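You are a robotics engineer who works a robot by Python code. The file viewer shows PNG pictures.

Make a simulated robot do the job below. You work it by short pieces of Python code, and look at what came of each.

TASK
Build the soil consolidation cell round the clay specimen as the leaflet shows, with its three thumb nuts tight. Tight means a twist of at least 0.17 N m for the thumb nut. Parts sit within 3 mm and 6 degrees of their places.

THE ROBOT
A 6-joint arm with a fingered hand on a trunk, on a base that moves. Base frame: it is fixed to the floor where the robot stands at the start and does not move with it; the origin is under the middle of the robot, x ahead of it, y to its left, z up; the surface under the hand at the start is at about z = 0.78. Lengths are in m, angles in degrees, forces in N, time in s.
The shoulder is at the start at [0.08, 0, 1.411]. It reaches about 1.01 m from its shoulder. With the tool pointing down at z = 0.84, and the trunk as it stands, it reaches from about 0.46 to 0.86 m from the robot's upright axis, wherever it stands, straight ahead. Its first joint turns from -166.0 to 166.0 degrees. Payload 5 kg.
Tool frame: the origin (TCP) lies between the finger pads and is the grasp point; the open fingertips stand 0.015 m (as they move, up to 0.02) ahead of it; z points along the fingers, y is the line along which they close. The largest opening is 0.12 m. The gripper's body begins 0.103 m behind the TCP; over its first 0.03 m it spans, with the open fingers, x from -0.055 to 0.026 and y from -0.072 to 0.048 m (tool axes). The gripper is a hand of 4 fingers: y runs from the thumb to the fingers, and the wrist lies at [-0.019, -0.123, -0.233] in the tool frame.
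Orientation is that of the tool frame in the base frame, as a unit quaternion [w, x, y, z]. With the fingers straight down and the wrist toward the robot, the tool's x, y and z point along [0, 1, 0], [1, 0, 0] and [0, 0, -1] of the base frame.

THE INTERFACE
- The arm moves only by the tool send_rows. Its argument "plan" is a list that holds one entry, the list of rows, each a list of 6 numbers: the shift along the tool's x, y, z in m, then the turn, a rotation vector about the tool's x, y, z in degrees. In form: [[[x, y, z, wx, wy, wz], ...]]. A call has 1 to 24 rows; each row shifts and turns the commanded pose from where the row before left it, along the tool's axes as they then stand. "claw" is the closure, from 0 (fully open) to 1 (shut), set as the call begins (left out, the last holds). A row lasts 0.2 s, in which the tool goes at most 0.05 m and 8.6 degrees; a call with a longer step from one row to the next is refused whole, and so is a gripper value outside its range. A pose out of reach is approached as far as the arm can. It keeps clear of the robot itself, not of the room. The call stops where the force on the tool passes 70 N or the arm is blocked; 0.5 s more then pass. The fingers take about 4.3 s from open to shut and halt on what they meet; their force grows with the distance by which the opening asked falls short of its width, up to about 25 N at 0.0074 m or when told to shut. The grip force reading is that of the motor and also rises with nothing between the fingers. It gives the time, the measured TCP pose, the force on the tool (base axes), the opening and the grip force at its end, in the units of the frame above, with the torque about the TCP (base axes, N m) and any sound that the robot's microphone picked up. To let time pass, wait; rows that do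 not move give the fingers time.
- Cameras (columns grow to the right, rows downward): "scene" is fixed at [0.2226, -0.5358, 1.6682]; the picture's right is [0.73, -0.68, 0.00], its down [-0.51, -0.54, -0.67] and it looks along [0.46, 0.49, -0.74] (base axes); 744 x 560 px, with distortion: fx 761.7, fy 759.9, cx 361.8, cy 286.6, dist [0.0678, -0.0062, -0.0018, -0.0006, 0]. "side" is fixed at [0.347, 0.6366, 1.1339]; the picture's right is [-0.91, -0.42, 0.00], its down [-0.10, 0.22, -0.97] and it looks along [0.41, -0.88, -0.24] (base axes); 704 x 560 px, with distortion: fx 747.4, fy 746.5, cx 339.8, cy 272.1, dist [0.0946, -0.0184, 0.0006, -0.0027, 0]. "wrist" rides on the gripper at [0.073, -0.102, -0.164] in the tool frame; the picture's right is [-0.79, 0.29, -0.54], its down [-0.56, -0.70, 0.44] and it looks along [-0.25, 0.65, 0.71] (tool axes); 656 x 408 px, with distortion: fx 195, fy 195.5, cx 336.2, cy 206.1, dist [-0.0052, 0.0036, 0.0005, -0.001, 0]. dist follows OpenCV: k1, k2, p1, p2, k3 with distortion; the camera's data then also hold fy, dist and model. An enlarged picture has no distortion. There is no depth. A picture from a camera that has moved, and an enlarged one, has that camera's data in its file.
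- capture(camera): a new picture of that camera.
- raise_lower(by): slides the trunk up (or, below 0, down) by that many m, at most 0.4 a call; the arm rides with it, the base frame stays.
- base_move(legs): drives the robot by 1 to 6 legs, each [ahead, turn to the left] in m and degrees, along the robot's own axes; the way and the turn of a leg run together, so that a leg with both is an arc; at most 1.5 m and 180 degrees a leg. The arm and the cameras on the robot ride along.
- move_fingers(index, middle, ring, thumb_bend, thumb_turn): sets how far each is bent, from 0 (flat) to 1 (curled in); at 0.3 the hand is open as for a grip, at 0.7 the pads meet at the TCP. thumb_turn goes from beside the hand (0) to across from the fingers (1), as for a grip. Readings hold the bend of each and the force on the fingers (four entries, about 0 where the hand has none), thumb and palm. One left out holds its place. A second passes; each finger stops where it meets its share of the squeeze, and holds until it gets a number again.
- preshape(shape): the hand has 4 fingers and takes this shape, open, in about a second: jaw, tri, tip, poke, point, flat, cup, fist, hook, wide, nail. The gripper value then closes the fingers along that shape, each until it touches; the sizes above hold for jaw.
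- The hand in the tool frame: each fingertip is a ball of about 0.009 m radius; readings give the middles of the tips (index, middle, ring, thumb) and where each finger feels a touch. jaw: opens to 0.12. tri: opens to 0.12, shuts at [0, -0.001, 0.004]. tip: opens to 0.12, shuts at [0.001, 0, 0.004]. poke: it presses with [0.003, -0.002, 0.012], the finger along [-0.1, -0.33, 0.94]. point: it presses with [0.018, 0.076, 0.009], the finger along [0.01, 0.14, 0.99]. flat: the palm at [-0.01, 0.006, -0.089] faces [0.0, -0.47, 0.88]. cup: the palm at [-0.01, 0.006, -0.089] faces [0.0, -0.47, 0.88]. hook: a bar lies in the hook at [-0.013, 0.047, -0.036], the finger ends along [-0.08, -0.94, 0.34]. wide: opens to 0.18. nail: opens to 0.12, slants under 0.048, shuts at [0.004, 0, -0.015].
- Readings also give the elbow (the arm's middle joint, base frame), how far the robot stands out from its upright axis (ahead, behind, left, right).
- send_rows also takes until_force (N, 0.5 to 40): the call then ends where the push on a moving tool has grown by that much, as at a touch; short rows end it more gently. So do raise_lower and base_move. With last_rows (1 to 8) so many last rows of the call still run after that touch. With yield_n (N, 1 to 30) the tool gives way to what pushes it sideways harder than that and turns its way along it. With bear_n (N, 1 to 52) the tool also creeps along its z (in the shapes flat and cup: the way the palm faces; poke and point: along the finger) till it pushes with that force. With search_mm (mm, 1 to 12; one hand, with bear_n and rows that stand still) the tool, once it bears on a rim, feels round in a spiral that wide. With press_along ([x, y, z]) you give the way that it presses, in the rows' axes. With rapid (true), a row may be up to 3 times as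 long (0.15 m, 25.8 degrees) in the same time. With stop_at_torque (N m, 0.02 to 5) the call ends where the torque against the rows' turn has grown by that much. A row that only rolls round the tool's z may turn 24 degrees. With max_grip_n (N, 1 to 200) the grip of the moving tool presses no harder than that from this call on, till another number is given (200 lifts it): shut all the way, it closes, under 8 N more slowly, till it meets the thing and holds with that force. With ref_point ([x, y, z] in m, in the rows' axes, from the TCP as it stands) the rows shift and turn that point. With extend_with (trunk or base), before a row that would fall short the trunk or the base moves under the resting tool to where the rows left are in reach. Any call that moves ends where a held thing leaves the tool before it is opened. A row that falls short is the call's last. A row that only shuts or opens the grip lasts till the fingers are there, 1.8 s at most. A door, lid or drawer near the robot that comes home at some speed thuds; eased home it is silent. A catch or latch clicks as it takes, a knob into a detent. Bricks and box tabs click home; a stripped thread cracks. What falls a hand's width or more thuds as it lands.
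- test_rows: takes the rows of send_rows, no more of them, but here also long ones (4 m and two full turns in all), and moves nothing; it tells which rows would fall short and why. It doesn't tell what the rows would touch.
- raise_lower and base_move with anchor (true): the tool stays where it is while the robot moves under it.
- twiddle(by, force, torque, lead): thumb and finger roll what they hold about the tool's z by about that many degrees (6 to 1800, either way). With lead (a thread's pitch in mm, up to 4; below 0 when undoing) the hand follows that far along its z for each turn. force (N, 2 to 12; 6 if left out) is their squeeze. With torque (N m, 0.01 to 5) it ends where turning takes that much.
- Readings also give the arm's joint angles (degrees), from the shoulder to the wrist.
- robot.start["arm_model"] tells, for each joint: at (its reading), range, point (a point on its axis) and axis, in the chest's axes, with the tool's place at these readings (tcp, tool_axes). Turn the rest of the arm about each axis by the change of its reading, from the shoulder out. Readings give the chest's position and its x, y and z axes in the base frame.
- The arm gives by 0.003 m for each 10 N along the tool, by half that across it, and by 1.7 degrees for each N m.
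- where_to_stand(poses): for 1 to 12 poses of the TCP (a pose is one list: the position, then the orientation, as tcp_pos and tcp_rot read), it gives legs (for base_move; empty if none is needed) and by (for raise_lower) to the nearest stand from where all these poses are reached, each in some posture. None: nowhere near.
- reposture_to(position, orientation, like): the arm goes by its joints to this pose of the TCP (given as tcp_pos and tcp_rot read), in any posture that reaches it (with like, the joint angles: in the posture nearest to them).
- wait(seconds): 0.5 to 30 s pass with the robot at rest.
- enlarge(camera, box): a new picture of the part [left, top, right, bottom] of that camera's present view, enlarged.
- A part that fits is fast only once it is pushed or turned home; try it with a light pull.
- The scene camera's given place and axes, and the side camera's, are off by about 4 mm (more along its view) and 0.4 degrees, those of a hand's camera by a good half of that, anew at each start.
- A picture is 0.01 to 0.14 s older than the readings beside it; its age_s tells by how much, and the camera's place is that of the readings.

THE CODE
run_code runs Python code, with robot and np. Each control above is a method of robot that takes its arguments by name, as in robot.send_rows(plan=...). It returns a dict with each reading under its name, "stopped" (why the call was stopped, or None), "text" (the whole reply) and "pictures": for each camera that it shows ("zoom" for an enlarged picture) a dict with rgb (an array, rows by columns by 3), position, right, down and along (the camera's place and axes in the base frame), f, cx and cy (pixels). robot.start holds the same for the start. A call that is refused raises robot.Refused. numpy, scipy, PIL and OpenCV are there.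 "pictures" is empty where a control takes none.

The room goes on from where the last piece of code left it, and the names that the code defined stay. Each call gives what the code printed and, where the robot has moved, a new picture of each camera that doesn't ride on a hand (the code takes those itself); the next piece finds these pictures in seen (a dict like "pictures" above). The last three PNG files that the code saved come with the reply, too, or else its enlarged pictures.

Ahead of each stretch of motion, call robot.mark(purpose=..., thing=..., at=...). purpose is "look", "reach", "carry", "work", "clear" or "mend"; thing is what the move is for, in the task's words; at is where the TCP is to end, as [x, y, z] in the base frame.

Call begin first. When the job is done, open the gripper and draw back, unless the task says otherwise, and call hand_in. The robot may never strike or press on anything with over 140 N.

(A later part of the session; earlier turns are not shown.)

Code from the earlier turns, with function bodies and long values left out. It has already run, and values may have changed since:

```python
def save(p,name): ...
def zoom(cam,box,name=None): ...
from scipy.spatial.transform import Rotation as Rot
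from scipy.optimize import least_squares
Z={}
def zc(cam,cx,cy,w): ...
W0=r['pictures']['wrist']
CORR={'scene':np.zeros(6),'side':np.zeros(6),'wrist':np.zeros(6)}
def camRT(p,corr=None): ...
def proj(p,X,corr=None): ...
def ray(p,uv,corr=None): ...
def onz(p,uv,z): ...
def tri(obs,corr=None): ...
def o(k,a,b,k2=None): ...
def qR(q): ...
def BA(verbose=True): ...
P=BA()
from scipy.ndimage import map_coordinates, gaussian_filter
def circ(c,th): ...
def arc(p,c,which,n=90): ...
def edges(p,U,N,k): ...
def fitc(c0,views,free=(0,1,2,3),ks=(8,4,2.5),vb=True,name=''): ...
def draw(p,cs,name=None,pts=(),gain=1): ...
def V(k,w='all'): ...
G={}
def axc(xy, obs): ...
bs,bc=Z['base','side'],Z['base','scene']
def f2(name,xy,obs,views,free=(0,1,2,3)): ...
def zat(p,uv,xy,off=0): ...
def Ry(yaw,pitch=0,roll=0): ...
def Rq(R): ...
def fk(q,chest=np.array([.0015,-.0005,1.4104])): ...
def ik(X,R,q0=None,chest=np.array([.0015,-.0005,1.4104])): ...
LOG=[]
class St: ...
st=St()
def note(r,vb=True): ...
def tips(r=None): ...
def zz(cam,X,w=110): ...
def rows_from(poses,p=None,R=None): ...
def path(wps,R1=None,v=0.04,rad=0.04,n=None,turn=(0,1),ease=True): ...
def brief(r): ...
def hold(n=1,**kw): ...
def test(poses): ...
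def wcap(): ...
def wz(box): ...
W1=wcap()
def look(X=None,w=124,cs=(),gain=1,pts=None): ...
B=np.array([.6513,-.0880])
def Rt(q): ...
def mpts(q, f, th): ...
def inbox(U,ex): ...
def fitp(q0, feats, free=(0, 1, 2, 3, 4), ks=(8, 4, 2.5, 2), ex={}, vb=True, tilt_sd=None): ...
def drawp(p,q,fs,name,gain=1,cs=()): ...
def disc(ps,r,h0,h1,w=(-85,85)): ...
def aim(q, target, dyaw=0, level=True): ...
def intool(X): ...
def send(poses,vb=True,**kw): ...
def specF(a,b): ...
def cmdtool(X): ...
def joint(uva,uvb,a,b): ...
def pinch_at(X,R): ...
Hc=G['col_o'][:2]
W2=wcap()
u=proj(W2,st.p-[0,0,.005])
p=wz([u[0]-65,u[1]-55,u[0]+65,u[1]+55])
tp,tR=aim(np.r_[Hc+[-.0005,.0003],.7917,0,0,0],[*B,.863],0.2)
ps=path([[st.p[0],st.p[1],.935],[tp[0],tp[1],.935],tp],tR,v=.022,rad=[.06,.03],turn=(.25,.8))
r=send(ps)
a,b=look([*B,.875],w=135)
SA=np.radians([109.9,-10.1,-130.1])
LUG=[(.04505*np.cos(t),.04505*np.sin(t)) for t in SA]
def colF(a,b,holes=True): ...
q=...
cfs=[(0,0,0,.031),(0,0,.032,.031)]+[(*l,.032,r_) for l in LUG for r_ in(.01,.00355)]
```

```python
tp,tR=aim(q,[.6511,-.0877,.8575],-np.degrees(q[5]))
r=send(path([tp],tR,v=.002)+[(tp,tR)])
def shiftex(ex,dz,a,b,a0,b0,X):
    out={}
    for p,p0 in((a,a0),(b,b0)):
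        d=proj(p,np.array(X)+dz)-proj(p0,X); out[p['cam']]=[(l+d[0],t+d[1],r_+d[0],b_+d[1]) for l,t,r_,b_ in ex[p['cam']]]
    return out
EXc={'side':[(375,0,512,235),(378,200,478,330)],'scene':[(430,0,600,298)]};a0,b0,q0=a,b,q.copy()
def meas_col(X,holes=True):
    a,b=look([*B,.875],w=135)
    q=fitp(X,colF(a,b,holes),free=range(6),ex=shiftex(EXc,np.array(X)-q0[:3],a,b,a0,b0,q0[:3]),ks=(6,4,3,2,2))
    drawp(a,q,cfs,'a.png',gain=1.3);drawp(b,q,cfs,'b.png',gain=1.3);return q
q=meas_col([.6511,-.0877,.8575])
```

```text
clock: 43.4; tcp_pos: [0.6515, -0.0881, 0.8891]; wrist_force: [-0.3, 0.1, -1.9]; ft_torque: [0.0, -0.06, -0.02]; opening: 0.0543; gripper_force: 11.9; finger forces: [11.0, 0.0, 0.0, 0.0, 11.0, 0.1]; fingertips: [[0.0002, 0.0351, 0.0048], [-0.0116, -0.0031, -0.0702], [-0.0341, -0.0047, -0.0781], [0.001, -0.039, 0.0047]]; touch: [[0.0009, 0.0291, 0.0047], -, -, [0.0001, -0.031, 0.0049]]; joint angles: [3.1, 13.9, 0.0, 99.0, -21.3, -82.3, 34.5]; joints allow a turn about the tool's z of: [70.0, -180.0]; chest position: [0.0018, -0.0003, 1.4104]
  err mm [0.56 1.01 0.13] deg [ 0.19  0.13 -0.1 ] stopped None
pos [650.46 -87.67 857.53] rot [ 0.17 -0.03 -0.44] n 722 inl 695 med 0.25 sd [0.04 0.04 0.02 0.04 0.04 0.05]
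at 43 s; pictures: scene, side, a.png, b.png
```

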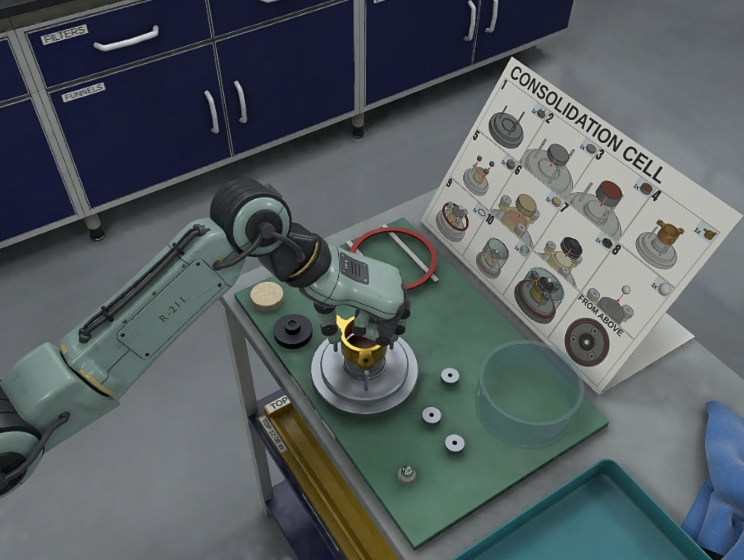

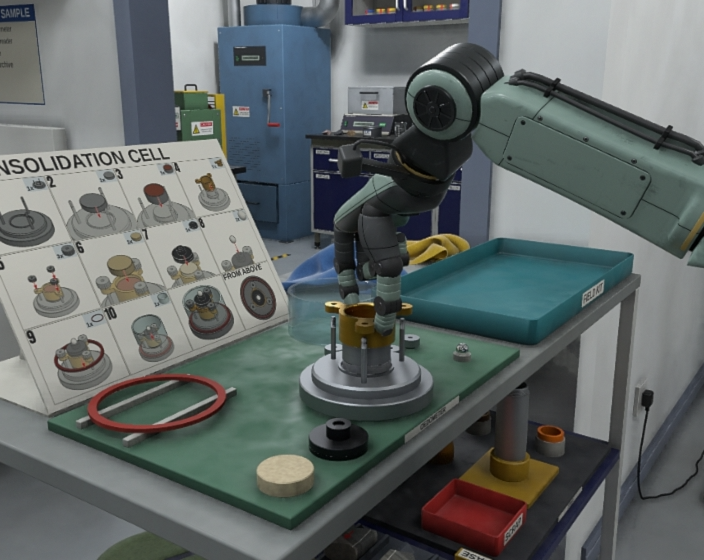

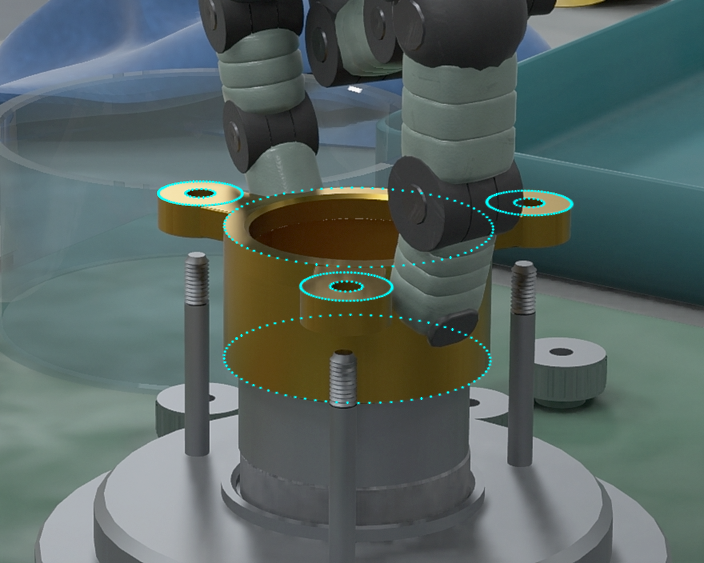

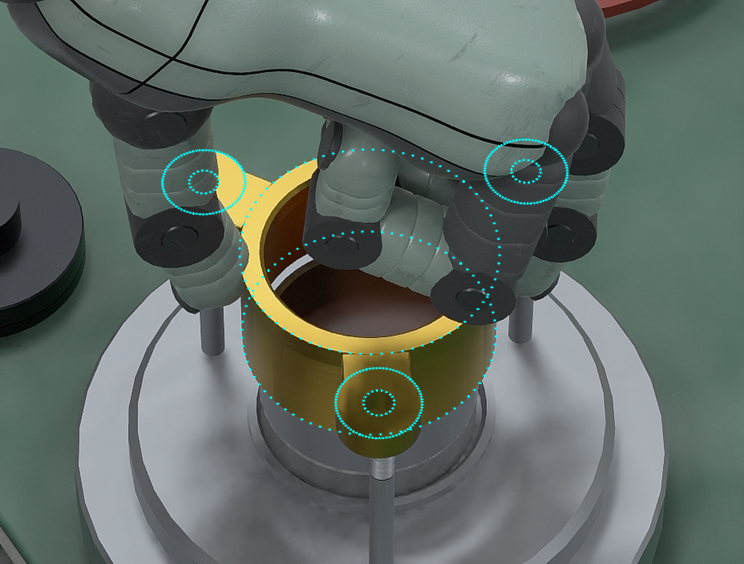

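```python
tp,tR=aim(q,[.6511,-.0878,.8560],0.3,level=False)
ps=[(st.p+(tp-st.p)*[.7,.7,.3],tR),(tp,tR)]+[(tp-[0,0,z],tR) for z in np.r_[np.arange(1,9)*.001,.008+np.arange(1,8)*.0022,.025,.026,.0268]]
r=send(ps,until_force=4)
q=meas_col([.6511,-.0878,.8575+r['tcp_pos'][2]-.889],holes=False)
```

```text
clock: 47.7; tcp_pos: [0.6521, -0.0885, 0.8611]; wrist_force: [0.2, 0.5, -2.2]; ft_torque: [0.02, 0.02, -0.02]; opening: 0.0545; gripper_force: 12.0; finger forces: [11.2, 0.0, 0.1, 0.0, 11.8, 0.0]; fingertips: [[0.0002, 0.0351, 0.0048], [-0.0116, -0.0031, -0.0702], [-0.0341, -0.0047, -0.0781], [0.001, -0.039, 0.0047]]; touch: [[0.0008, 0.029, 0.0051], -, -, [0.001, -0.0321, 0.0041]]; joint angles: [3.4, 13.1, 0.0, 95.4, -21.1, -78.0, 35.4]; joints allow a turn about the tool's z of: [120.0, -160.0]; chest position: [0.0019, -0.0002, 1.4104]
  err mm [0.52 0.74 0.46] deg [0.29 0.18 0.22] stopped None
pos [651.3  -88.35 830.05] rot [ 0.59 -0.05 -0.04] n 491 inl 450 med 0.25 sd [0.05 0.06 0.03 0.07 0.07 0.09]
at 48 s; pictures: scene, side, a.png, b.png
```

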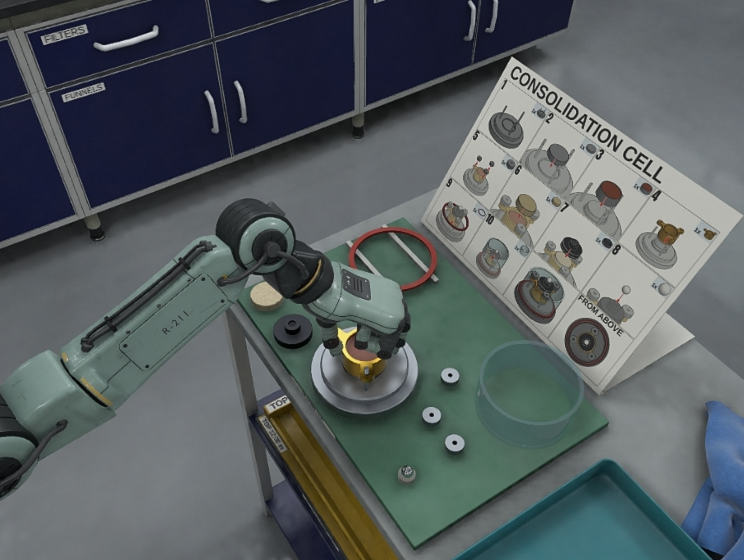

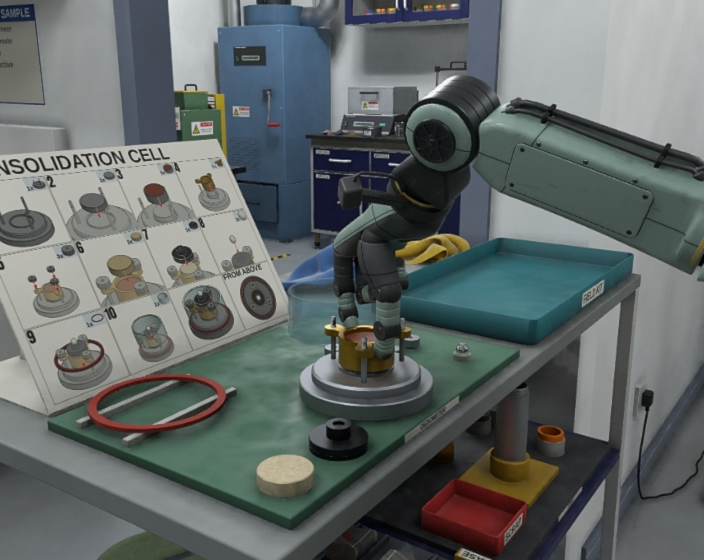

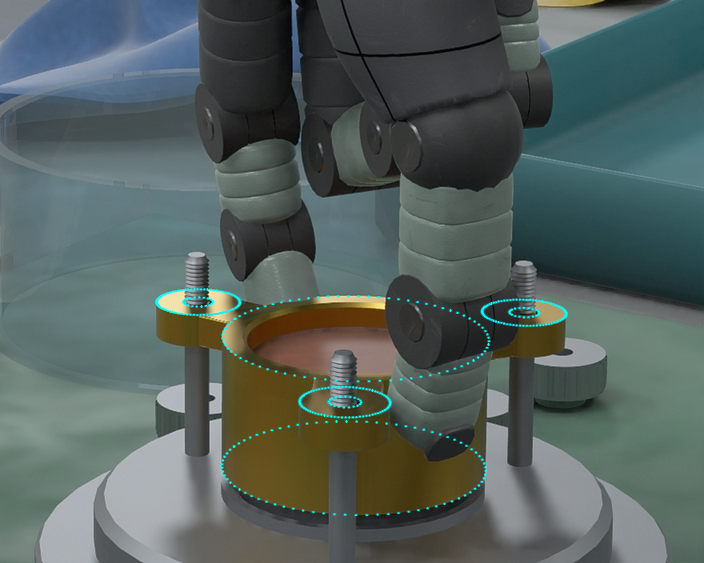

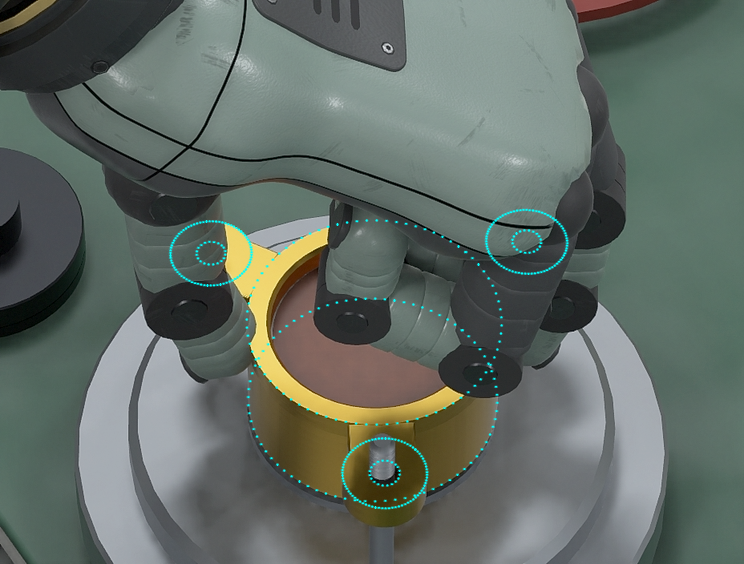

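```python
r=send([(st.p-[0,0,.0005],st.R),(st.p-[0,0,.001],st.R)],until_force=4)
robot.mark(purpose='clear',thing='brass collar',at=[st.p[0],st.p[1],.9])
r=hold(1,claw=.41)
r=send(path([[st.p[0],st.p[1],.897]],v=.014))
tR=Ry(20); tp=pinch_at([*G['n2'][:2],.8037],tR)
robot.mark(purpose='reach',thing='thumb nut',at=tp.tolist())
ps=path([[st.p[0],st.p[1],.915],[tp[0],tp[1],.91],tp+[0,0,.02]],tR,v=.026,rad=[.018,.035],turn=(0.05,.85));print(len(ps))
r=send(ps,claw=.69)
a,b=look()
a2,b2=zz('side',[*B,.85],125),zz('scene',[*B,.85],124)
qc=fitp([*B,.830],colF(a2,b2,False),free=range(6),ks=(4,3,2))
W2=wcap();u=proj(W2,st.p-[0,0,.015]);p=wz([u[0]-55,u[1]-40,u[0]+55,u[1]+40]);draw(p,[],'c.png')
# thread pitch from the start picture
zs=np.arange(.863,.872,.00002);dv=camRT(bs)[1][:2]-P['sA'][:2];dv/=np.linalg.norm(dv)
U=proj(bs,np.c_[np.tile(P['sA'][:2]+.003*dv,(len(zs),1)),zs]);I=map_coordinates(bs['rgb'][...,1].astype(float),[U[:,1],U[:,0]],order=3);I-=I.mean()
pp=np.arange(.7,2.6,.01);print('pitch',pp[np.argmax([abs((I*np.exp(2j*np.pi*zs*1000/k)).sum()) for k in pp])])
for nm,X in dict(n1=[.732,-.174,.808],n1h=[.732,-.174,.91],n3=[.657,-.25,.808],A=[.636,-.044,.89],B=[.696,-.094,.89],C=[.622,-.12,.89]).items():
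    print(nm,[(y,round(ik(np.array(X),Ry(y))[1])) for y in range(-120,121,10) if ik(np.array(X),Ry(y))[1]>.5])
```

```text
clock: 48.2; tcp_pos: [0.6521, -0.0885, 0.8609]; wrist_force: [-1.1, -0.3, -0.9]; ft_torque: [0.0, 0.0, 0.0]; opening: 0.0545; gripper_force: 11.7; finger forces: [11.2, 0.0, 0.0, 0.0, 11.8, 0.1]; fingertips: [[0.0002, 0.0351, 0.0048], [-0.0116, -0.0031, -0.0702], [-0.0341, -0.0047, -0.0781], [0.001, -0.039, 0.0047]]; touch: [[0.0007, 0.0294, 0.0044], -, -, [0.0008, -0.0321, 0.0038]]; joint angles: [3.4, 13.1, 0.0, 95.4, -21.1, -77.9, 35.5]; joints allow a turn about the tool's z of: [120.0, -160.0]; chest position: [0.0014, -0.0001, 1.4104]
  err mm [0.52 0.74 1.26] deg [0.19 0.13 0.22] stopped None
clock: 49.7; tcp_pos: [0.6513, -0.0891, 0.86]; wrist_force: [-0.2, -0.7, -0.2]; mean force: [-0.11, 0.27, 0.22]; ft_torque: [-0.02, 0.04, 0.0]; opening: 0.0708; gripper_force: 0.0; finger forces: [0.1, 0.0, 0.0, 0.0, 0.1, 0.1]; fingertips: [[0.0001, 0.0439, 0.0047], [-0.0109, -0.0041, -0.0558], [-0.0332, -0.0072, -0.0663], [-0.0007, -0.046, 0.0043]]; joint angles: [3.4, 13.1, 0.0, 95.2, -21.2, -77.7, 35.5]; joints allow a turn about the tool's z of: [120.0, -160.0]; chest position: [0.0014, -0.0002, 1.4104]
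  err mm [-0.28  0.14  0.36] deg [0.19 0.13 0.22] stopped None
clock: 51.1; tcp_pos: [0.6518, -0.0907, 0.8998]; wrist_force: [0.0, -0.5, 0.7]; ft_torque: [-0.03, 0.01, -0.03]; opening: 0.0707; gripper_force: 0.1; finger forces: [0.0, 0.0, 0.0, 0.0, 0.0, 0.0]; fingertips: [[0.0001, 0.0439, 0.0047], [-0.0109, -0.0041, -0.0558], [-0.0332, -0.0072, -0.0663], [-0.0007, -0.046, 0.0043]]; joint angles: [3.5, 14.4, 0.0, 100.1, -20.7, -83.5, 33.2]; joints allow a turn about the tool's z of: [70.0, -180.0]; chest position: [0.0014, -0.0002, 1.4104]
  err mm [ 0.22 -1.46  2.8 ] deg [0.09 0.08 0.22] stopped None
13
clock: 54.1; tcp_pos: [0.6671, -0.2018, 0.8269]; wrist_force: [0.2, -0.3, 0.2]; ft_torque: [-0.01, 0.01, -0.01]; opening: 0.0387; gripper_force: 0.0; finger forces: [0.0, 0.0, 0.0, 0.0, 0.1, 0.1]; fingertips: [[0.0008, 0.0277, 0.0056], [-0.0113, -0.0043, -0.0545], [-0.033, -0.0078, -0.065], [-0.0003, -0.0284, 0.003]]; joint angles: [28.6, 24.4, 0.0, 72.9, 27.9, -73.0, -50.9]; joints allow a turn about the tool's z of: [150.0, -50.0]; chest position: [0.0015, -0.0003, 1.4104]
  err mm [-1.15 -1.07 -1.  ] deg [-0.03  0.16 -0.05] stopped None
pos [651.15 -87.77 830.01] rot [ 0.05  0.02 -0.05] n 383 inl 308 med 0.33 sd [0.04 0.08 0.03 0.05 0.05 0.08]
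pitch 1.0000000000000002
n1 [(-120, 22), (-110, 11), (60, 9), (70, 20), (80, 30), (90, 39), (100, 47), (110, 55), (120, 61)]
n1h [(80, 6), (90, 16), (100, 25), (110, 32), (120, 39)]
n3 [(70, 6), (80, 15), (90, 23), (100, 31), (110, 37), (120, 42)]
A [(-120, 23), (-110, 9), (120, 8)]
B [(110, 5), (120, 12)]
C [(-120, 13), (110, 9), (120, 12)]
at 54 s; pictures: scene, side, a.png, b.png, c.png
```

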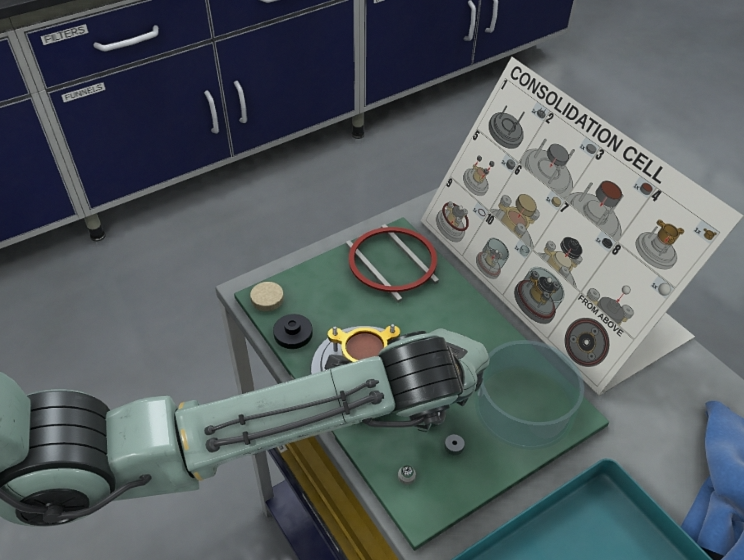

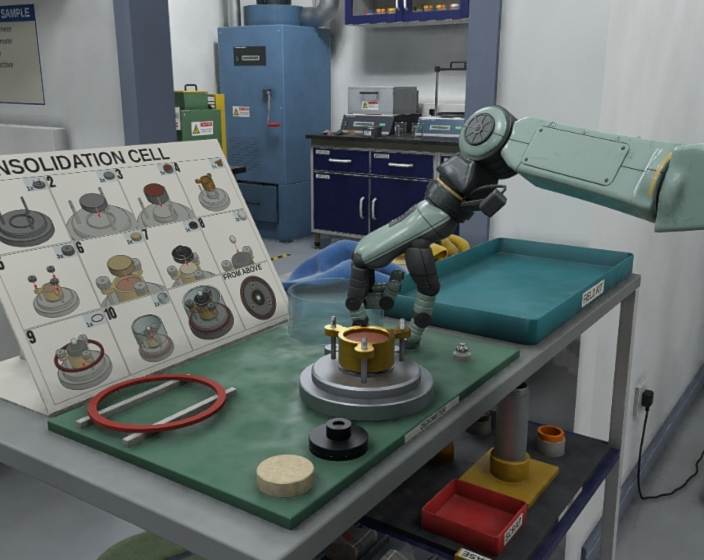

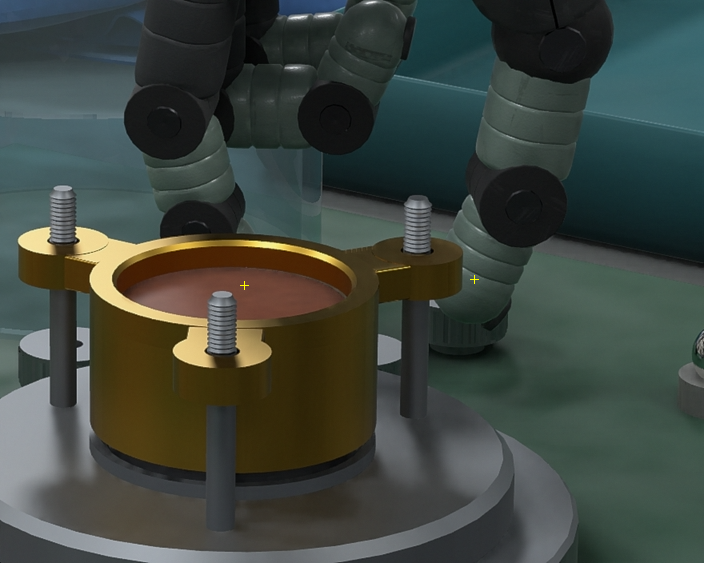

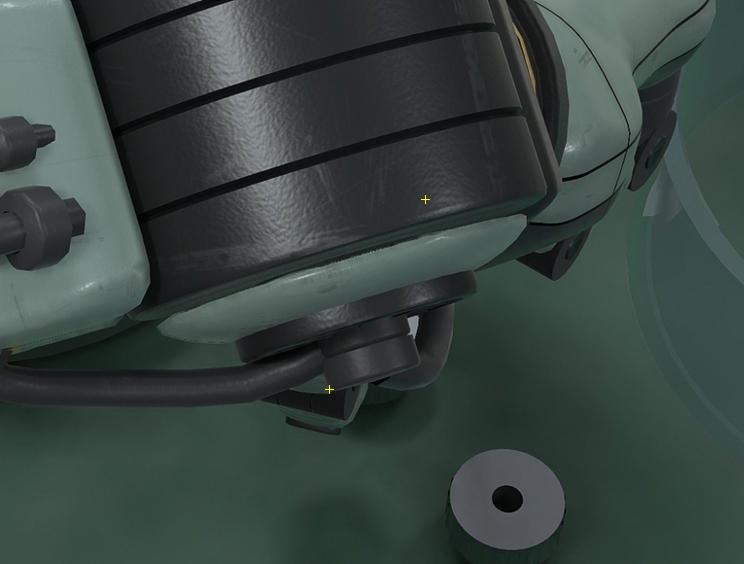

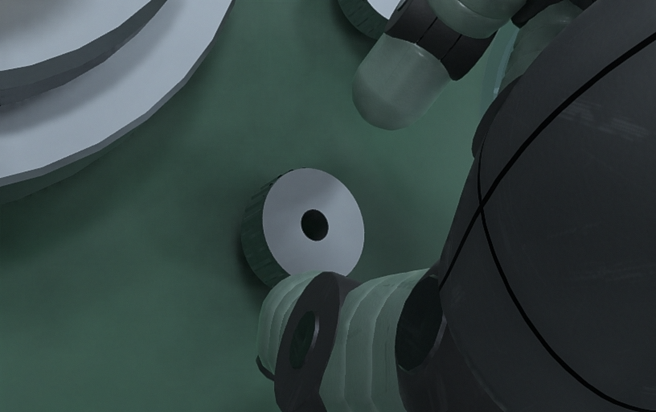

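```python
Z['w2','wrist']=p
for Wp,L in((W0,robot.start),(W1,[l for l in LOG if abs(l['clock']-5.3)<.2][0]),(W2,st.r)):
    Rm=qR(L['tcp_rot']);print((Wp['position']-np.array(L['tcp_pos']))@Rm,Wp['right']@Rm,Wp['along']@Rm)
u=proj(W2,[*B,.85]);pb=wz([max(0,u[0]-110),max(0,u[1]-90),u[0]+130,u[1]+110]);Z['w2b','wrist']=pb
draw(pb,[G['step_top'],G['led_top'],[*qc[:2],.862,.031]],'a.png',pts=[P['sA'],P['sB'],P['sC']])
draw(p,[G['n2'],G['n1']],'b.png',pts=tips())
```

```text
[ 0.0715 -0.1025 -0.1654] [-0.7893  0.287  -0.5428] [-0.2537  0.6527  0.7138]
[ 0.0726 -0.1017 -0.1636] [-0.7896  0.2883 -0.5418] [-0.2525  0.652   0.7149]
[ 0.0739 -0.1004 -0.1658] [-0.7898  0.2892 -0.5409] [-0.2525  0.6505  0.7164]
at 54 s; pictures: a.png, b.png
```

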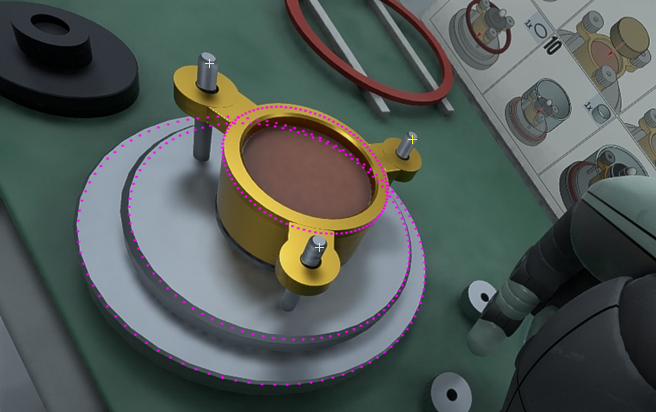

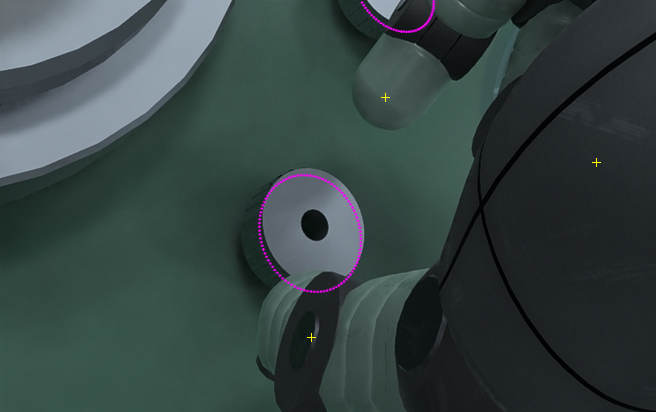

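```python
def fitcam(key,feats,ks=(9,5,3,2),c0=None,vb=True,pri=(np.radians(.5),.004)):
    CORR[key]=(CORR['wrist'] if c0 is None else c0).copy(); c00=CORR[key].copy()
    for p,_,_ in feats: p['cam']=key
    for k in ks:
        D=[]
        for p,c,w in feats:
            c=np.array(c);th=arc(p,c,w,int(np.clip(c[3]*2500,24,90)));U=proj(p,circ(c,th));Tt=proj(p,circ(c,th+1e-3))-U
            N=np.stack([Tt[:,1],-Tt[:,0]],-1);N/=np.linalg.norm(N,axis=1)[:,None]
            E,ok=edges(p,U,N,max(1.5,k*min(1,p['f']/900)));D.append((p,circ(c,th[ok]),E[ok],N[ok]))
        def res(v): return np.concatenate([((proj(p,X,{key:v})-E)*N).sum(1) for p,X,E,N in D]+[(v-c00)/np.repeat(pri,3)*.5])
        so=least_squares(res,CORR[key],loss='cauchy',f_scale=max(.5,k/4),x_scale=1e-3);CORR[key]=so.x
    r=res(so.x);fitcam.D=D
    if vb: print(key,np.round(np.degrees(so.x[:3]),2),np.round(so.x[3:]*1000,2),'n',len(r),'inl',(abs(r)<.8).sum(),'med',np.round(np.median(abs(r)),2))
    return D
colc=[[*qc[:2],.862,.031],[*qc[:2],.862,.0262]]+[[qc[0]+l[0],qc[1]+l[1],.862,.01] for l in LUG]
DD={}
DD['w2']=fitcam('w2',[(p,G['n2'],'all'),(p,G['led_top'],'all'),(p,G['step_top'],'all')]+[(pb,c,'all') for c in colc+[G[k] for k in('step_top','led_top','n1','n2','seal_o','seal_i','cap_boss','cap_top')]])
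p1=Z['w1','wrist']
DD['w1']=fitcam('w1',[(p1,G['grey_top'],'all')]+[(W1,G[k],'all') for k in('seal_o','seal_i','cap_top','beige_top','led_top')])
p0=Z['w0','wrist']
DD['w0']=fitcam('w0',[(p0,G[k],'all') for k in('seal_o','seal_i','led_top','step_top','rim_o','spec_top','spec_in','n1','n2','n3','col_o','grey_top')],ks=(5,3,2))
def wcorr(p,v):
    R=np.array([p['right'],p['down'],p['along']]);C=np.array(p['position'])
    return np.r_[v[:3]-R@v[9:12],v[3:6]+R@(v[6:9]+np.cross(v[9:12],C-[.65,-.09,.85]))]
def res(v):
    return np.concatenate([((proj(p,X,{k:wcorr(p,v)})-E)*N).sum(1) for k,D in DD.items() for p,X,E,N in D]+[v/np.repeat([.004,.003,.003,.001],3)])
so=least_squares(res,np.zeros(12),x_scale=1e-3,loss='soft_l1');so=least_squares(res,so.x,x_scale=1e-3,loss='cauchy',f_scale=.6);WV=so.x;r=res(WV)
print(np.degrees(WV[:3]),WV[3:9]*1000,np.degrees(WV[9:]),np.median(abs(r)))
draw(p,[G['n2'],G['n1']],'b.png')
```

```text
w2 [-0.09 -0.36 -0.04] [-1.95  0.51  4.13] n 587 inl 516 med 0.27
w1 [-0.17 -0.2   0.08] [-0.67 -0.34  6.16] n 321 inl 282 med 0.24
w0 [-0.12  0.1  -0.06] [-0.17 -0.19  5.51] n 666 inl 639 med 0.25
[-0.4188 -0.0405 -0.0141] [-0.6687 -0.0766  4.962  -1.0666 -1.1597 -0.5611] [-0.1475  0.0906 -0.1903] 0.3329208304086245
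at 54 s; pictures: b.png
```

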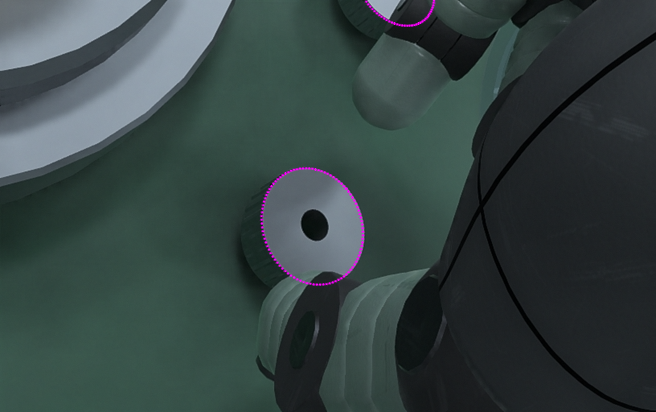

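```python
CORR['tool']=WV[:6].copy()
def astool(p):
    t=dict(p);t['cam']='tool';t['position']=np.array([.0728,-.1017,-.1644]);t['right']=np.array([-.7896,.2882,-.5418]);t['along']=np.array([-.2529,.6517,.7150]);t['down']=np.cross(t['along'],t['right']);return t
def toolpose(p):
    Rv,Cv=camRT(p);Rl,Cl=camRT(astool(p));R=Rv.T@Rl;return Cv-R@Cl,R
t=astool(p);print(proj(t,np.array(st.r['fingertips'])[[0,3]]))
print('index',onz(t,(389,93),.0052)*1000)
X,R=toolpose(p);print('tcp vision',X,'cmd',st.p,(X-st.p)*1000,np.degrees(Rot.from_matrix(R@st.R.T).as_rotvec()))
print('nut in tool',(G['n2'][:3]-X)@R*1000)
C,d=ray(a,(478,285));C=(C-X)@R;d=d@R;print('thumb',(C+d*(0-C[0])/d[0])*1000)
X1,R1=toolpose(p1);print(X1,(np.array([[.682,.1293,.835],[.7494,.0733,.8341]])-X1)@R1*1000, onz(astool(p1),(396,91),.005)*1000)
```

```text
[[386.6696  90.1452]
 [312.1017 330.2141]]
index [ 0.2245 27.1068  5.2   ]
tcp vision [ 0.666  -0.2015  0.828 ] cmd [ 0.6682 -0.2007  0.8279] [-2.2406 -0.7581  0.0679] [-0.3415  0.2318 -0.3849]
nut in tool [-0.9644 -0.0453 22.302 ]
thumb [  0.     -29.3752   4.6697]
[0.7147 0.1013 0.8392] [[  0.3706 -43.0182   4.2028]
 [  0.8933  44.6097   5.0138]] [ 0.3916 44.2499  5.    ]
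at 54 s; pictures: none, as the robot has not moved
```

```python
tp=st.p+st.R@[-.0012,.0002,.0205]
r=send(path([tp+[0,0,.012],tp],v=.006,rad=.004),until_force=3)
if not r['stopped']:
    r=hold(1,claw=1,max_grip_n=8)
def wlook(name='c.png'):
    p=wz([275,205,385,285]);t=astool(p);draw(t,[],name);return p,t
p,t=wlook()
```

```text
clock: 55.8; tcp_pos: [0.6687, -0.2021, 0.8079]; wrist_force: [-0.5, 0.1, 0.2]; ft_torque: [0.04, -0.01, 0.01]; opening: 0.0387; gripper_force: 0.1; finger forces: [0.1, 0.0, 0.0, 0.0, 0.0, 0.1]; fingertips: [[0.0008, 0.0277, 0.0056], [-0.0113, -0.0043, -0.0545], [-0.033, -0.0078, -0.065], [-0.0003, -0.0284, 0.003]]; joint angles: [28.6, 24.9, 0.0, 69.0, 28.5, -69.9, -52.7]; joints allow a turn about the tool's z of: [140.0, -50.0]; chest position: [0.0014, -0.0003, 1.4104]
  err mm [-0.15 -0.32  0.5 ] deg [-0.03  0.16 -0.05] stopped None
clock: 57.5; tcp_pos: [0.6688, -0.2021, 0.8075]; wrist_force: [1.2, -0.3, 0.2]; mean force: [-0.24, -0.11, 0.15]; ft_torque: [0.05, 0.03, -0.01]; opening: 0.0235; gripper_force: 4.6; finger forces: [6.1, 0.0, 0.0, 0.0, 5.9, 0.0]; fingertips: [[0.0015, 0.0187, 0.0036], [-0.0112, -0.0041, -0.0625], [-0.0334, -0.0084, -0.0712], [-0.0004, -0.0211, 0.0032]]; touch: [[0.0033, 0.0108, 0.0034], -, -, [0.002, -0.0139, 0.0026]]; joint angles: [28.6, 24.9, 0.0, 68.9, 28.5, -69.9, -52.7]; joints allow a turn about the tool's z of: [140.0, -50.0]; chest position: [0.0015, -0.0003, 1.4104]
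  err mm [-0.05 -0.32  0.1 ] deg [-0.03  0.16 -0.05] stopped None
at 58 s; pictures: scene, side, c.png
```

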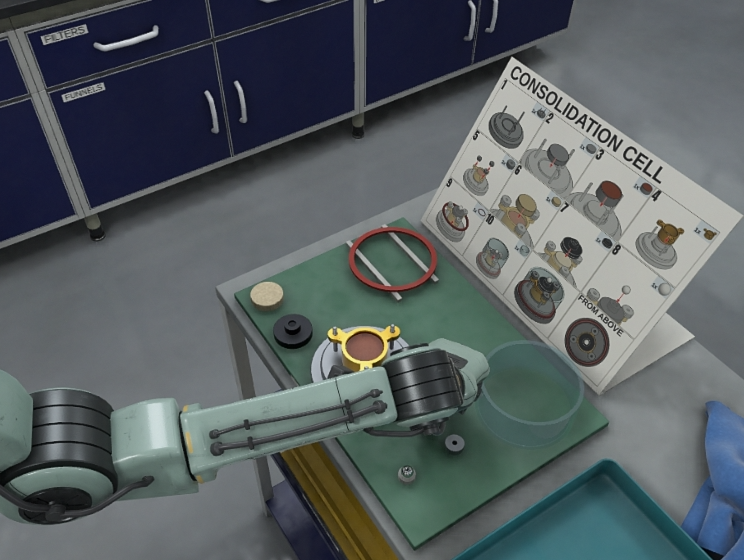

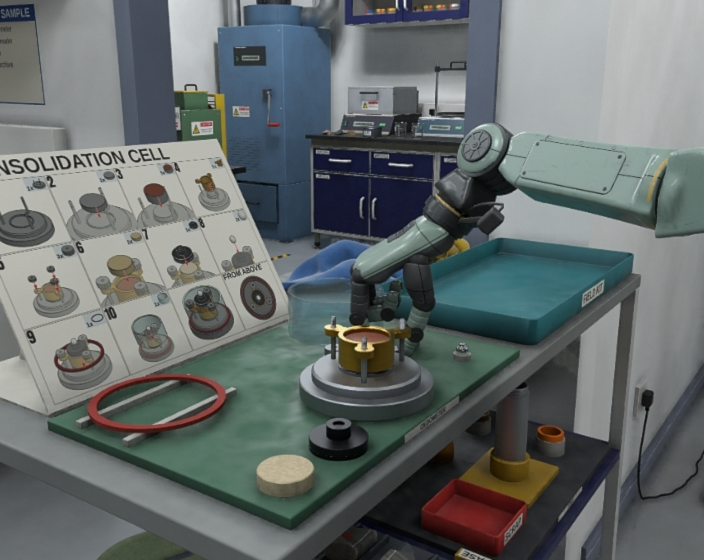

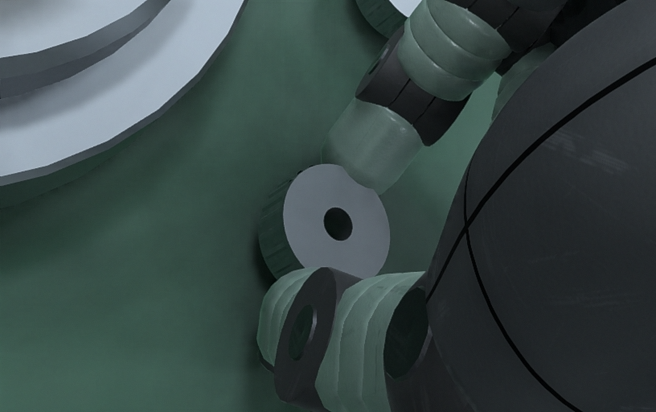

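```python
print(onz(t,(338,224),.0018)*1000, proj(t,np.array(st.r['fingertips'])[[0,3]]))
p,t=wlook()
pb=wz([60,110,330,300])
D=fitcam('w3',[(p,G['led_top'],'all'),(p,G['step_top'],'all')]+[(pb,c,'all') for c in colc+[G[k] for k in('step_top','led_top','n1','seal_o','seal_i','cap_boss','cap_top')]],c0=wcorr(p,WV))
print(np.degrees(wcorr(p,WV)[:3]),wcorr(p,WV)[3:]*1000)
X,R=toolpose(p);print('tcp vision',X,'cmd',st.p,(X-st.p)*1000)
c=fitc(G['n2'],[(p,'all')],free=(0,1));print((c[:3]-X)@R*1000)
```

```text
[2.     0.2415 1.8   ] [[361.8204 154.0964]
 [309.4883 329.8148]]
w3 [ 0.05 -0.27  0.11] [-2.39  0.62  4.81] n 272 inl 249 med 0.29
[-0.1776 -0.124  -0.046 ] [-1.0627  0.9325  4.3266]
tcp vision [ 0.6682 -0.2035  0.8082] cmd [ 0.6688 -0.2018  0.8074] [-0.6132 -1.7561  0.8383]
 [ 668.35 -201.55  805.67   12.35] n 71 med 0.39
[1.8576 0.7991 2.547 ]
at 58 s; pictures: c.png
```

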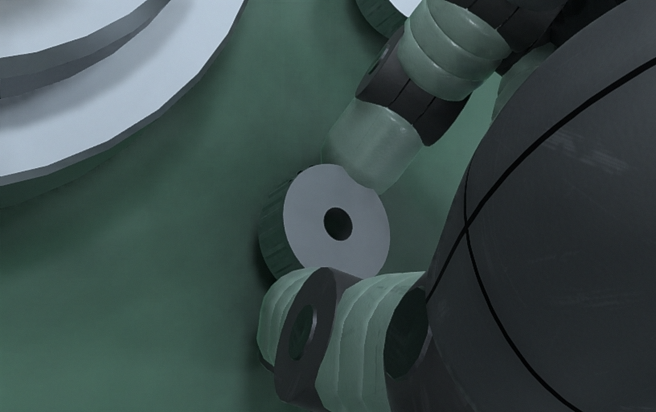

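```python
tp,tR=aim(np.r_[c[:2],.7917,0,0,0],[*P['sC'][:2],.880],-45)
robot.mark(purpose='carry',thing='thumb nut',at=(tp-[0,0,.007]).tolist())
ps=path([[st.p[0],st.p[1],.915],[tp[0],tp[1],.915],tp],tR,v=.022,rad=[.05,.018],turn=(.2,.9));print(len(ps))
r=send(ps)
a,b=look([*P['sC'][:2],.88],w=105,gain=1.4);p,t=wlook()
```

```text
12
clock: 60.4; tcp_pos: [0.6231, -0.1222, 0.895]; wrist_force: [-0.3, 0.4, 0.3]; ft_torque: [-0.03, 0.04, -0.01]; opening: 0.0199; gripper_force: 3.2; finger forces: [3.2, 0.0, 0.0, 0.0, 3.2, 0.0]; fingertips: [[0.0026, 0.0175, 0.005], [-0.0106, -0.0035, -0.0664], [-0.033, -0.0061, -0.0745], [-0.0001, -0.021, 0.0037]]; touch: [[0.0031, 0.0114, 0.0051], -, -, [0.0032, -0.0134, 0.0038]]; joint angles: [11.7, 10.2, 0.0, 105.4, -8.2, -79.6, 12.1]; joints allow a turn about the tool's z of: [80.0, -120.0]; chest position: [0.0014, -0.0002, 1.4104]
  err mm [ 0.6   1.01 -0.7 ] deg [-0.18  0.29  0.09] stopped None
at 60 s; pictures: scene, side, a.png, b.png, c.png
```

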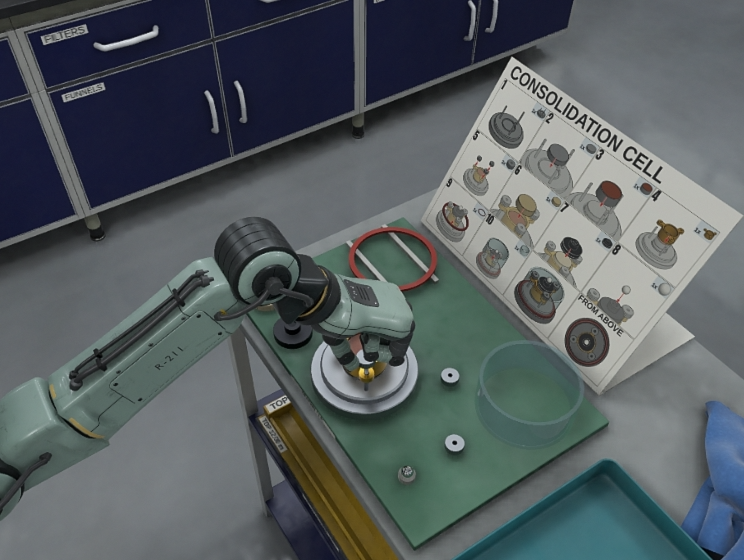

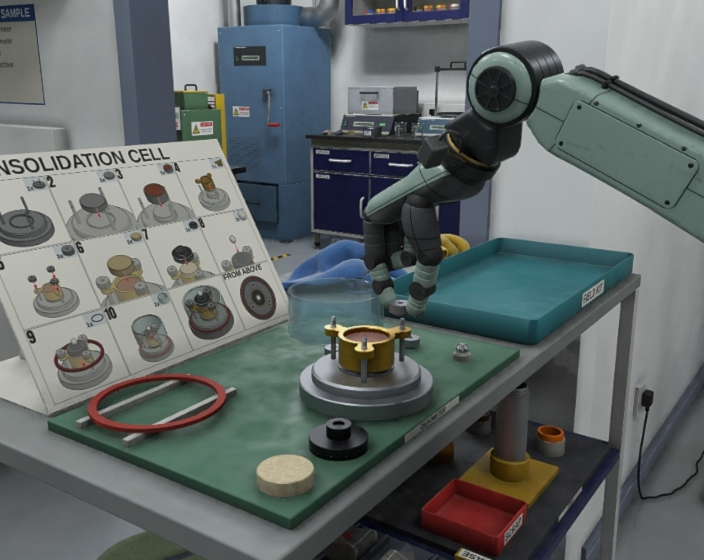

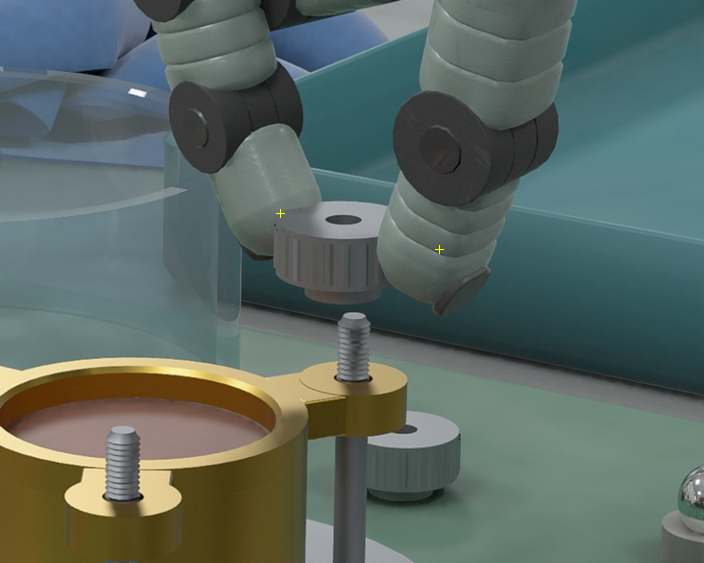

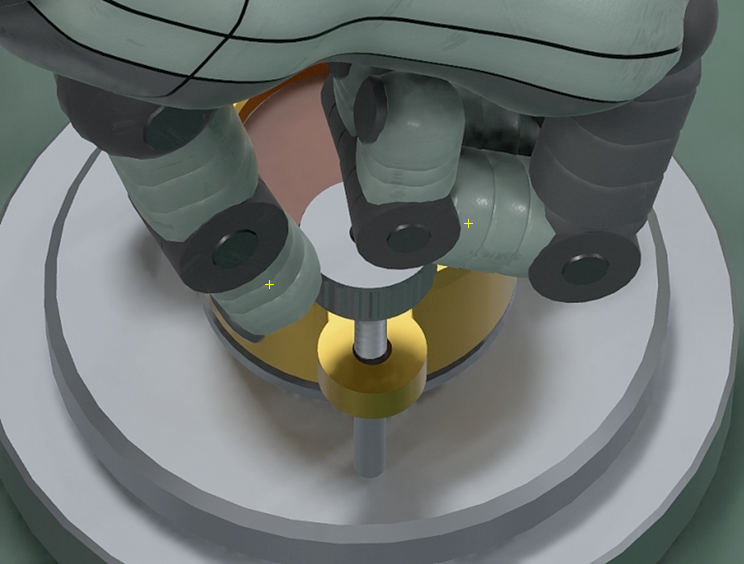

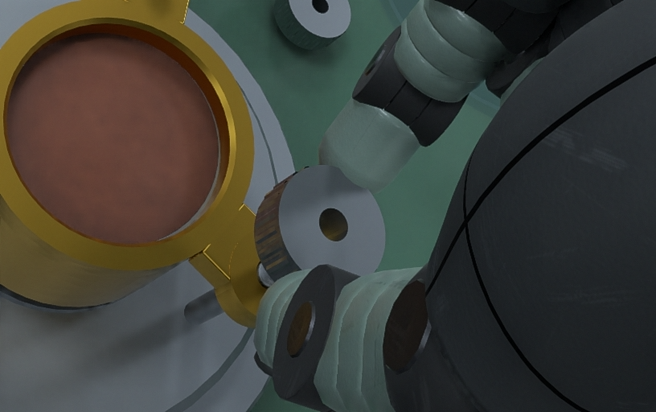

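```python
def nutF(a,b):
    return [(a,(0,0,.014,.01235),(-180,180)),(a,(0,0,.014,.0033),(-180,180)),(a,(0,0,0,.007),(-80,80)),(a,(0,0,.003,.0125),(-85,-40)),(b,(0,0,.014,.01235),(-180,180)),(b,(0,0,.003,.0125),(-60,75))]
nfs=[(0,0,.014,.01235),(0,0,.014,.0033),(0,0,0,.007),(0,0,.003,.0125)]
EXn={'side':[(376,150,520,310),(215,120,322,222)],'scene':[(330,60,560,268),(210,190,324,330)]}
q=fitp([.6235,-.1212,.8795],nutF(a,b),ex=EXn,ks=(6,4,3,2,2));a0,b0,q0=a,b,q.copy()
drawp(a,q,nfs,'a.png',gain=1.3);drawp(b,q,nfs,'b.png',gain=1.3)
ST={k:fitc([*P['s'+k],.002],V('base'),ks=(3,2),name=k)[:3] for k in 'ABC'}
print(proj(a,ST['C']))
```

```text
pos [ 625.33 -118.7   879.49] rot [ 3.19 -7.75  0.  ] n 182 inl 118 med 0.48 sd [0.14 0.1  0.04 0.4  0.63]
A [635.92 -45.74 874.19   2.02] n 180 med 0.24
B [695.55 -96.   874.07   2.  ] n 180 med 0.24
C [ 622.02 -122.45  874.21    1.96] n 172 med 0.25
[355.202  315.0824]
at 60 s; pictures: a.png, b.png
```

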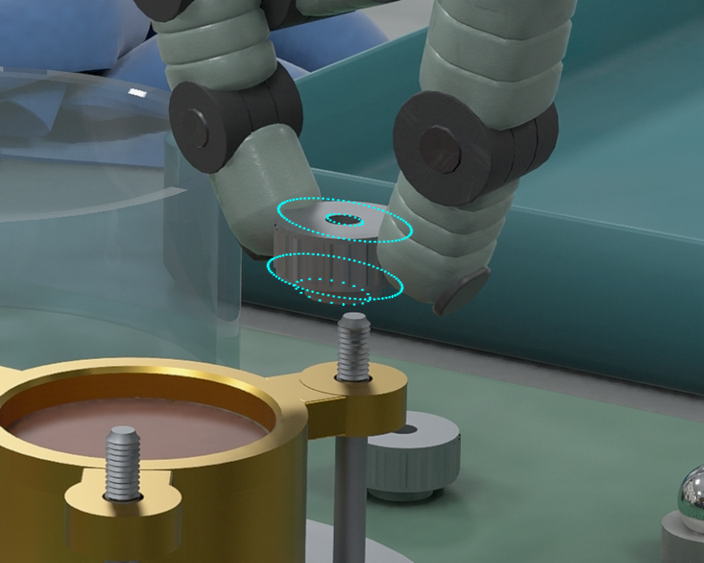

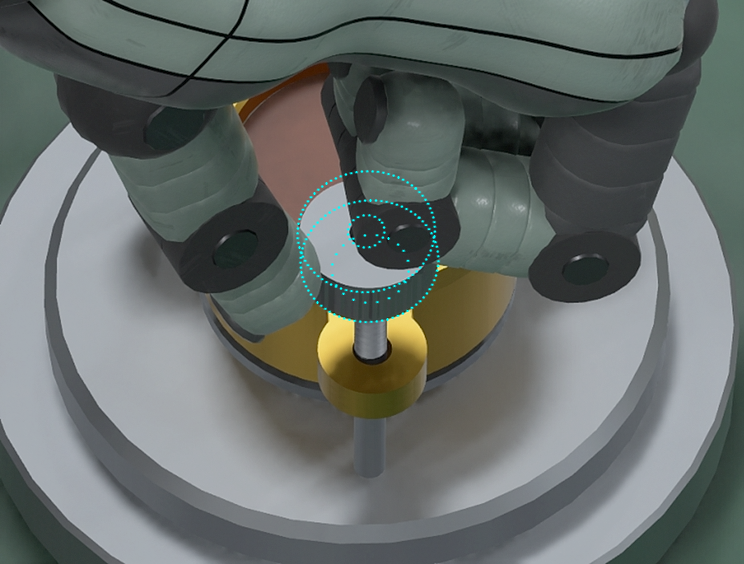

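```python
n3=G['n3']
print(zat(a,(405,502),n3,.007),zat(a,(405,494),n3,.0125))
hub=fitc([*n3[:2],.7917,.0075],[(a,(-70,70))],free=(3,),ks=(4,2));kn=fitc([*n3[:2],.7947,.0125],[(a,(-20,80)),(Z['spec','scene'],(-85,85))],free=(2,3),ks=(4,2))
ho=fitc([*n3[:3],.0033],[(Z['spec','scene'],'all')],free=(3,),ks=(4,2))
def wfit(key,p,extra=()):
    W=wcap();u=proj(W,[*B,.84]);pb=wz([max(0,u[0]-120),max(0,u[1]-85),u[0]+120,min(407,u[1]+85)])
    cs=colc+[G[k] for k in('step_top','led_top')+tuple(extra)]
    DD[key]=fitcam(key,[(p,c,'all') for c in cs]+[(pb,c,'all') for c in cs],c0=wcorr(p,WV),pri=(np.radians(.15),.0015));return pb
pb=wfit('w4',p,('n1','seal_o','seal_i','cap_boss'))
def nutF(a,b,p):
    F=[(a,(0,0,.014,.01235),(-180,180)),(a,(0,0,.014,ho[3]),(-180,180)),(a,(0,0,0,hub[3]),(-80,80)),(a,(0,0,kn[2]-.7917,kn[3]),(-85,-40)),(a,(.004,.013,.0126),'L')]
    if b: F+=[(b,(0,0,.014,.01235),(-180,180)),(b,(0,0,kn[2]-.7917,kn[3]),(-60,75))]
    if p: F+=[(p,(0,0,.014,.01235),(-180,180)),(p,(0,0,.014,ho[3]),(-180,180))]
    return F
EXn['w4']=[(318,100,420,194),(255,264,430,400)]
X=tri([(a,(343.5,219.5)),(p,(333,224))]);print(X)
q=fitp(X[0]-[0,0,.014],nutF(a,b,p),ex=EXn,ks=(4,3,2),free=(0,1,2))
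q=fitp(q,nutF(a,b,p),ex=EXn,ks=(3,2,2))
nfs=[(0,0,.014,.01235),(0,0,.014,ho[3]),(0,0,0,hub[3]),(0,0,kn[2]-.7917,kn[3])]
drawp(a,q,nfs,'a.png',gain=1.3);drawp(b,q,nfs,'b.png',gain=1.3);drawp(p,q,nfs,'c.png',gain=1.3,cs=colc)
X,R=toolpose(p);print('nut top in tool',(q[:3]+Rt(q)@[0,0,.014]-X)@R*1000,(X-st.p)*1000)
```

```text
[ 0.6541 -0.2455  0.7914] [ 0.6523 -0.2403  0.7953]
 [ 657.37 -251.74  791.7     7.04] n 90 med 0.23
 [ 657.37 -251.74  794.54   11.87] n 101 med 0.46
 [ 657.37 -251.74  805.61    3.3 ] n 90 med 0.02
w4 [-0.25 -0.57  0.08] [-3.19  0.68  4.85] n 533 inl 468 med 0.28
(array([ 0.6235, -0.1188,  0.8935]), [np.float64(0.00012982803718456122), np.float64(0.0001298280371847676)])
pos [ 623.57 -118.85  879.46] rot [0. 0. 0.] n 270 inl 242 med 0.29 sd [0.04 0.05 0.04]
pos [ 623.42 -118.82  879.47] rot [0.09 0.68 0.  ] n 265 inl 246 med 0.25 sd [0.12 0.07 0.03 0.23 0.45]
nut top in tool [ 3.0173 -0.5389  1.597 ] [ 0.301   1.4224 -0.6055]
at 60 s; pictures: a.png, b.png, c.png
```

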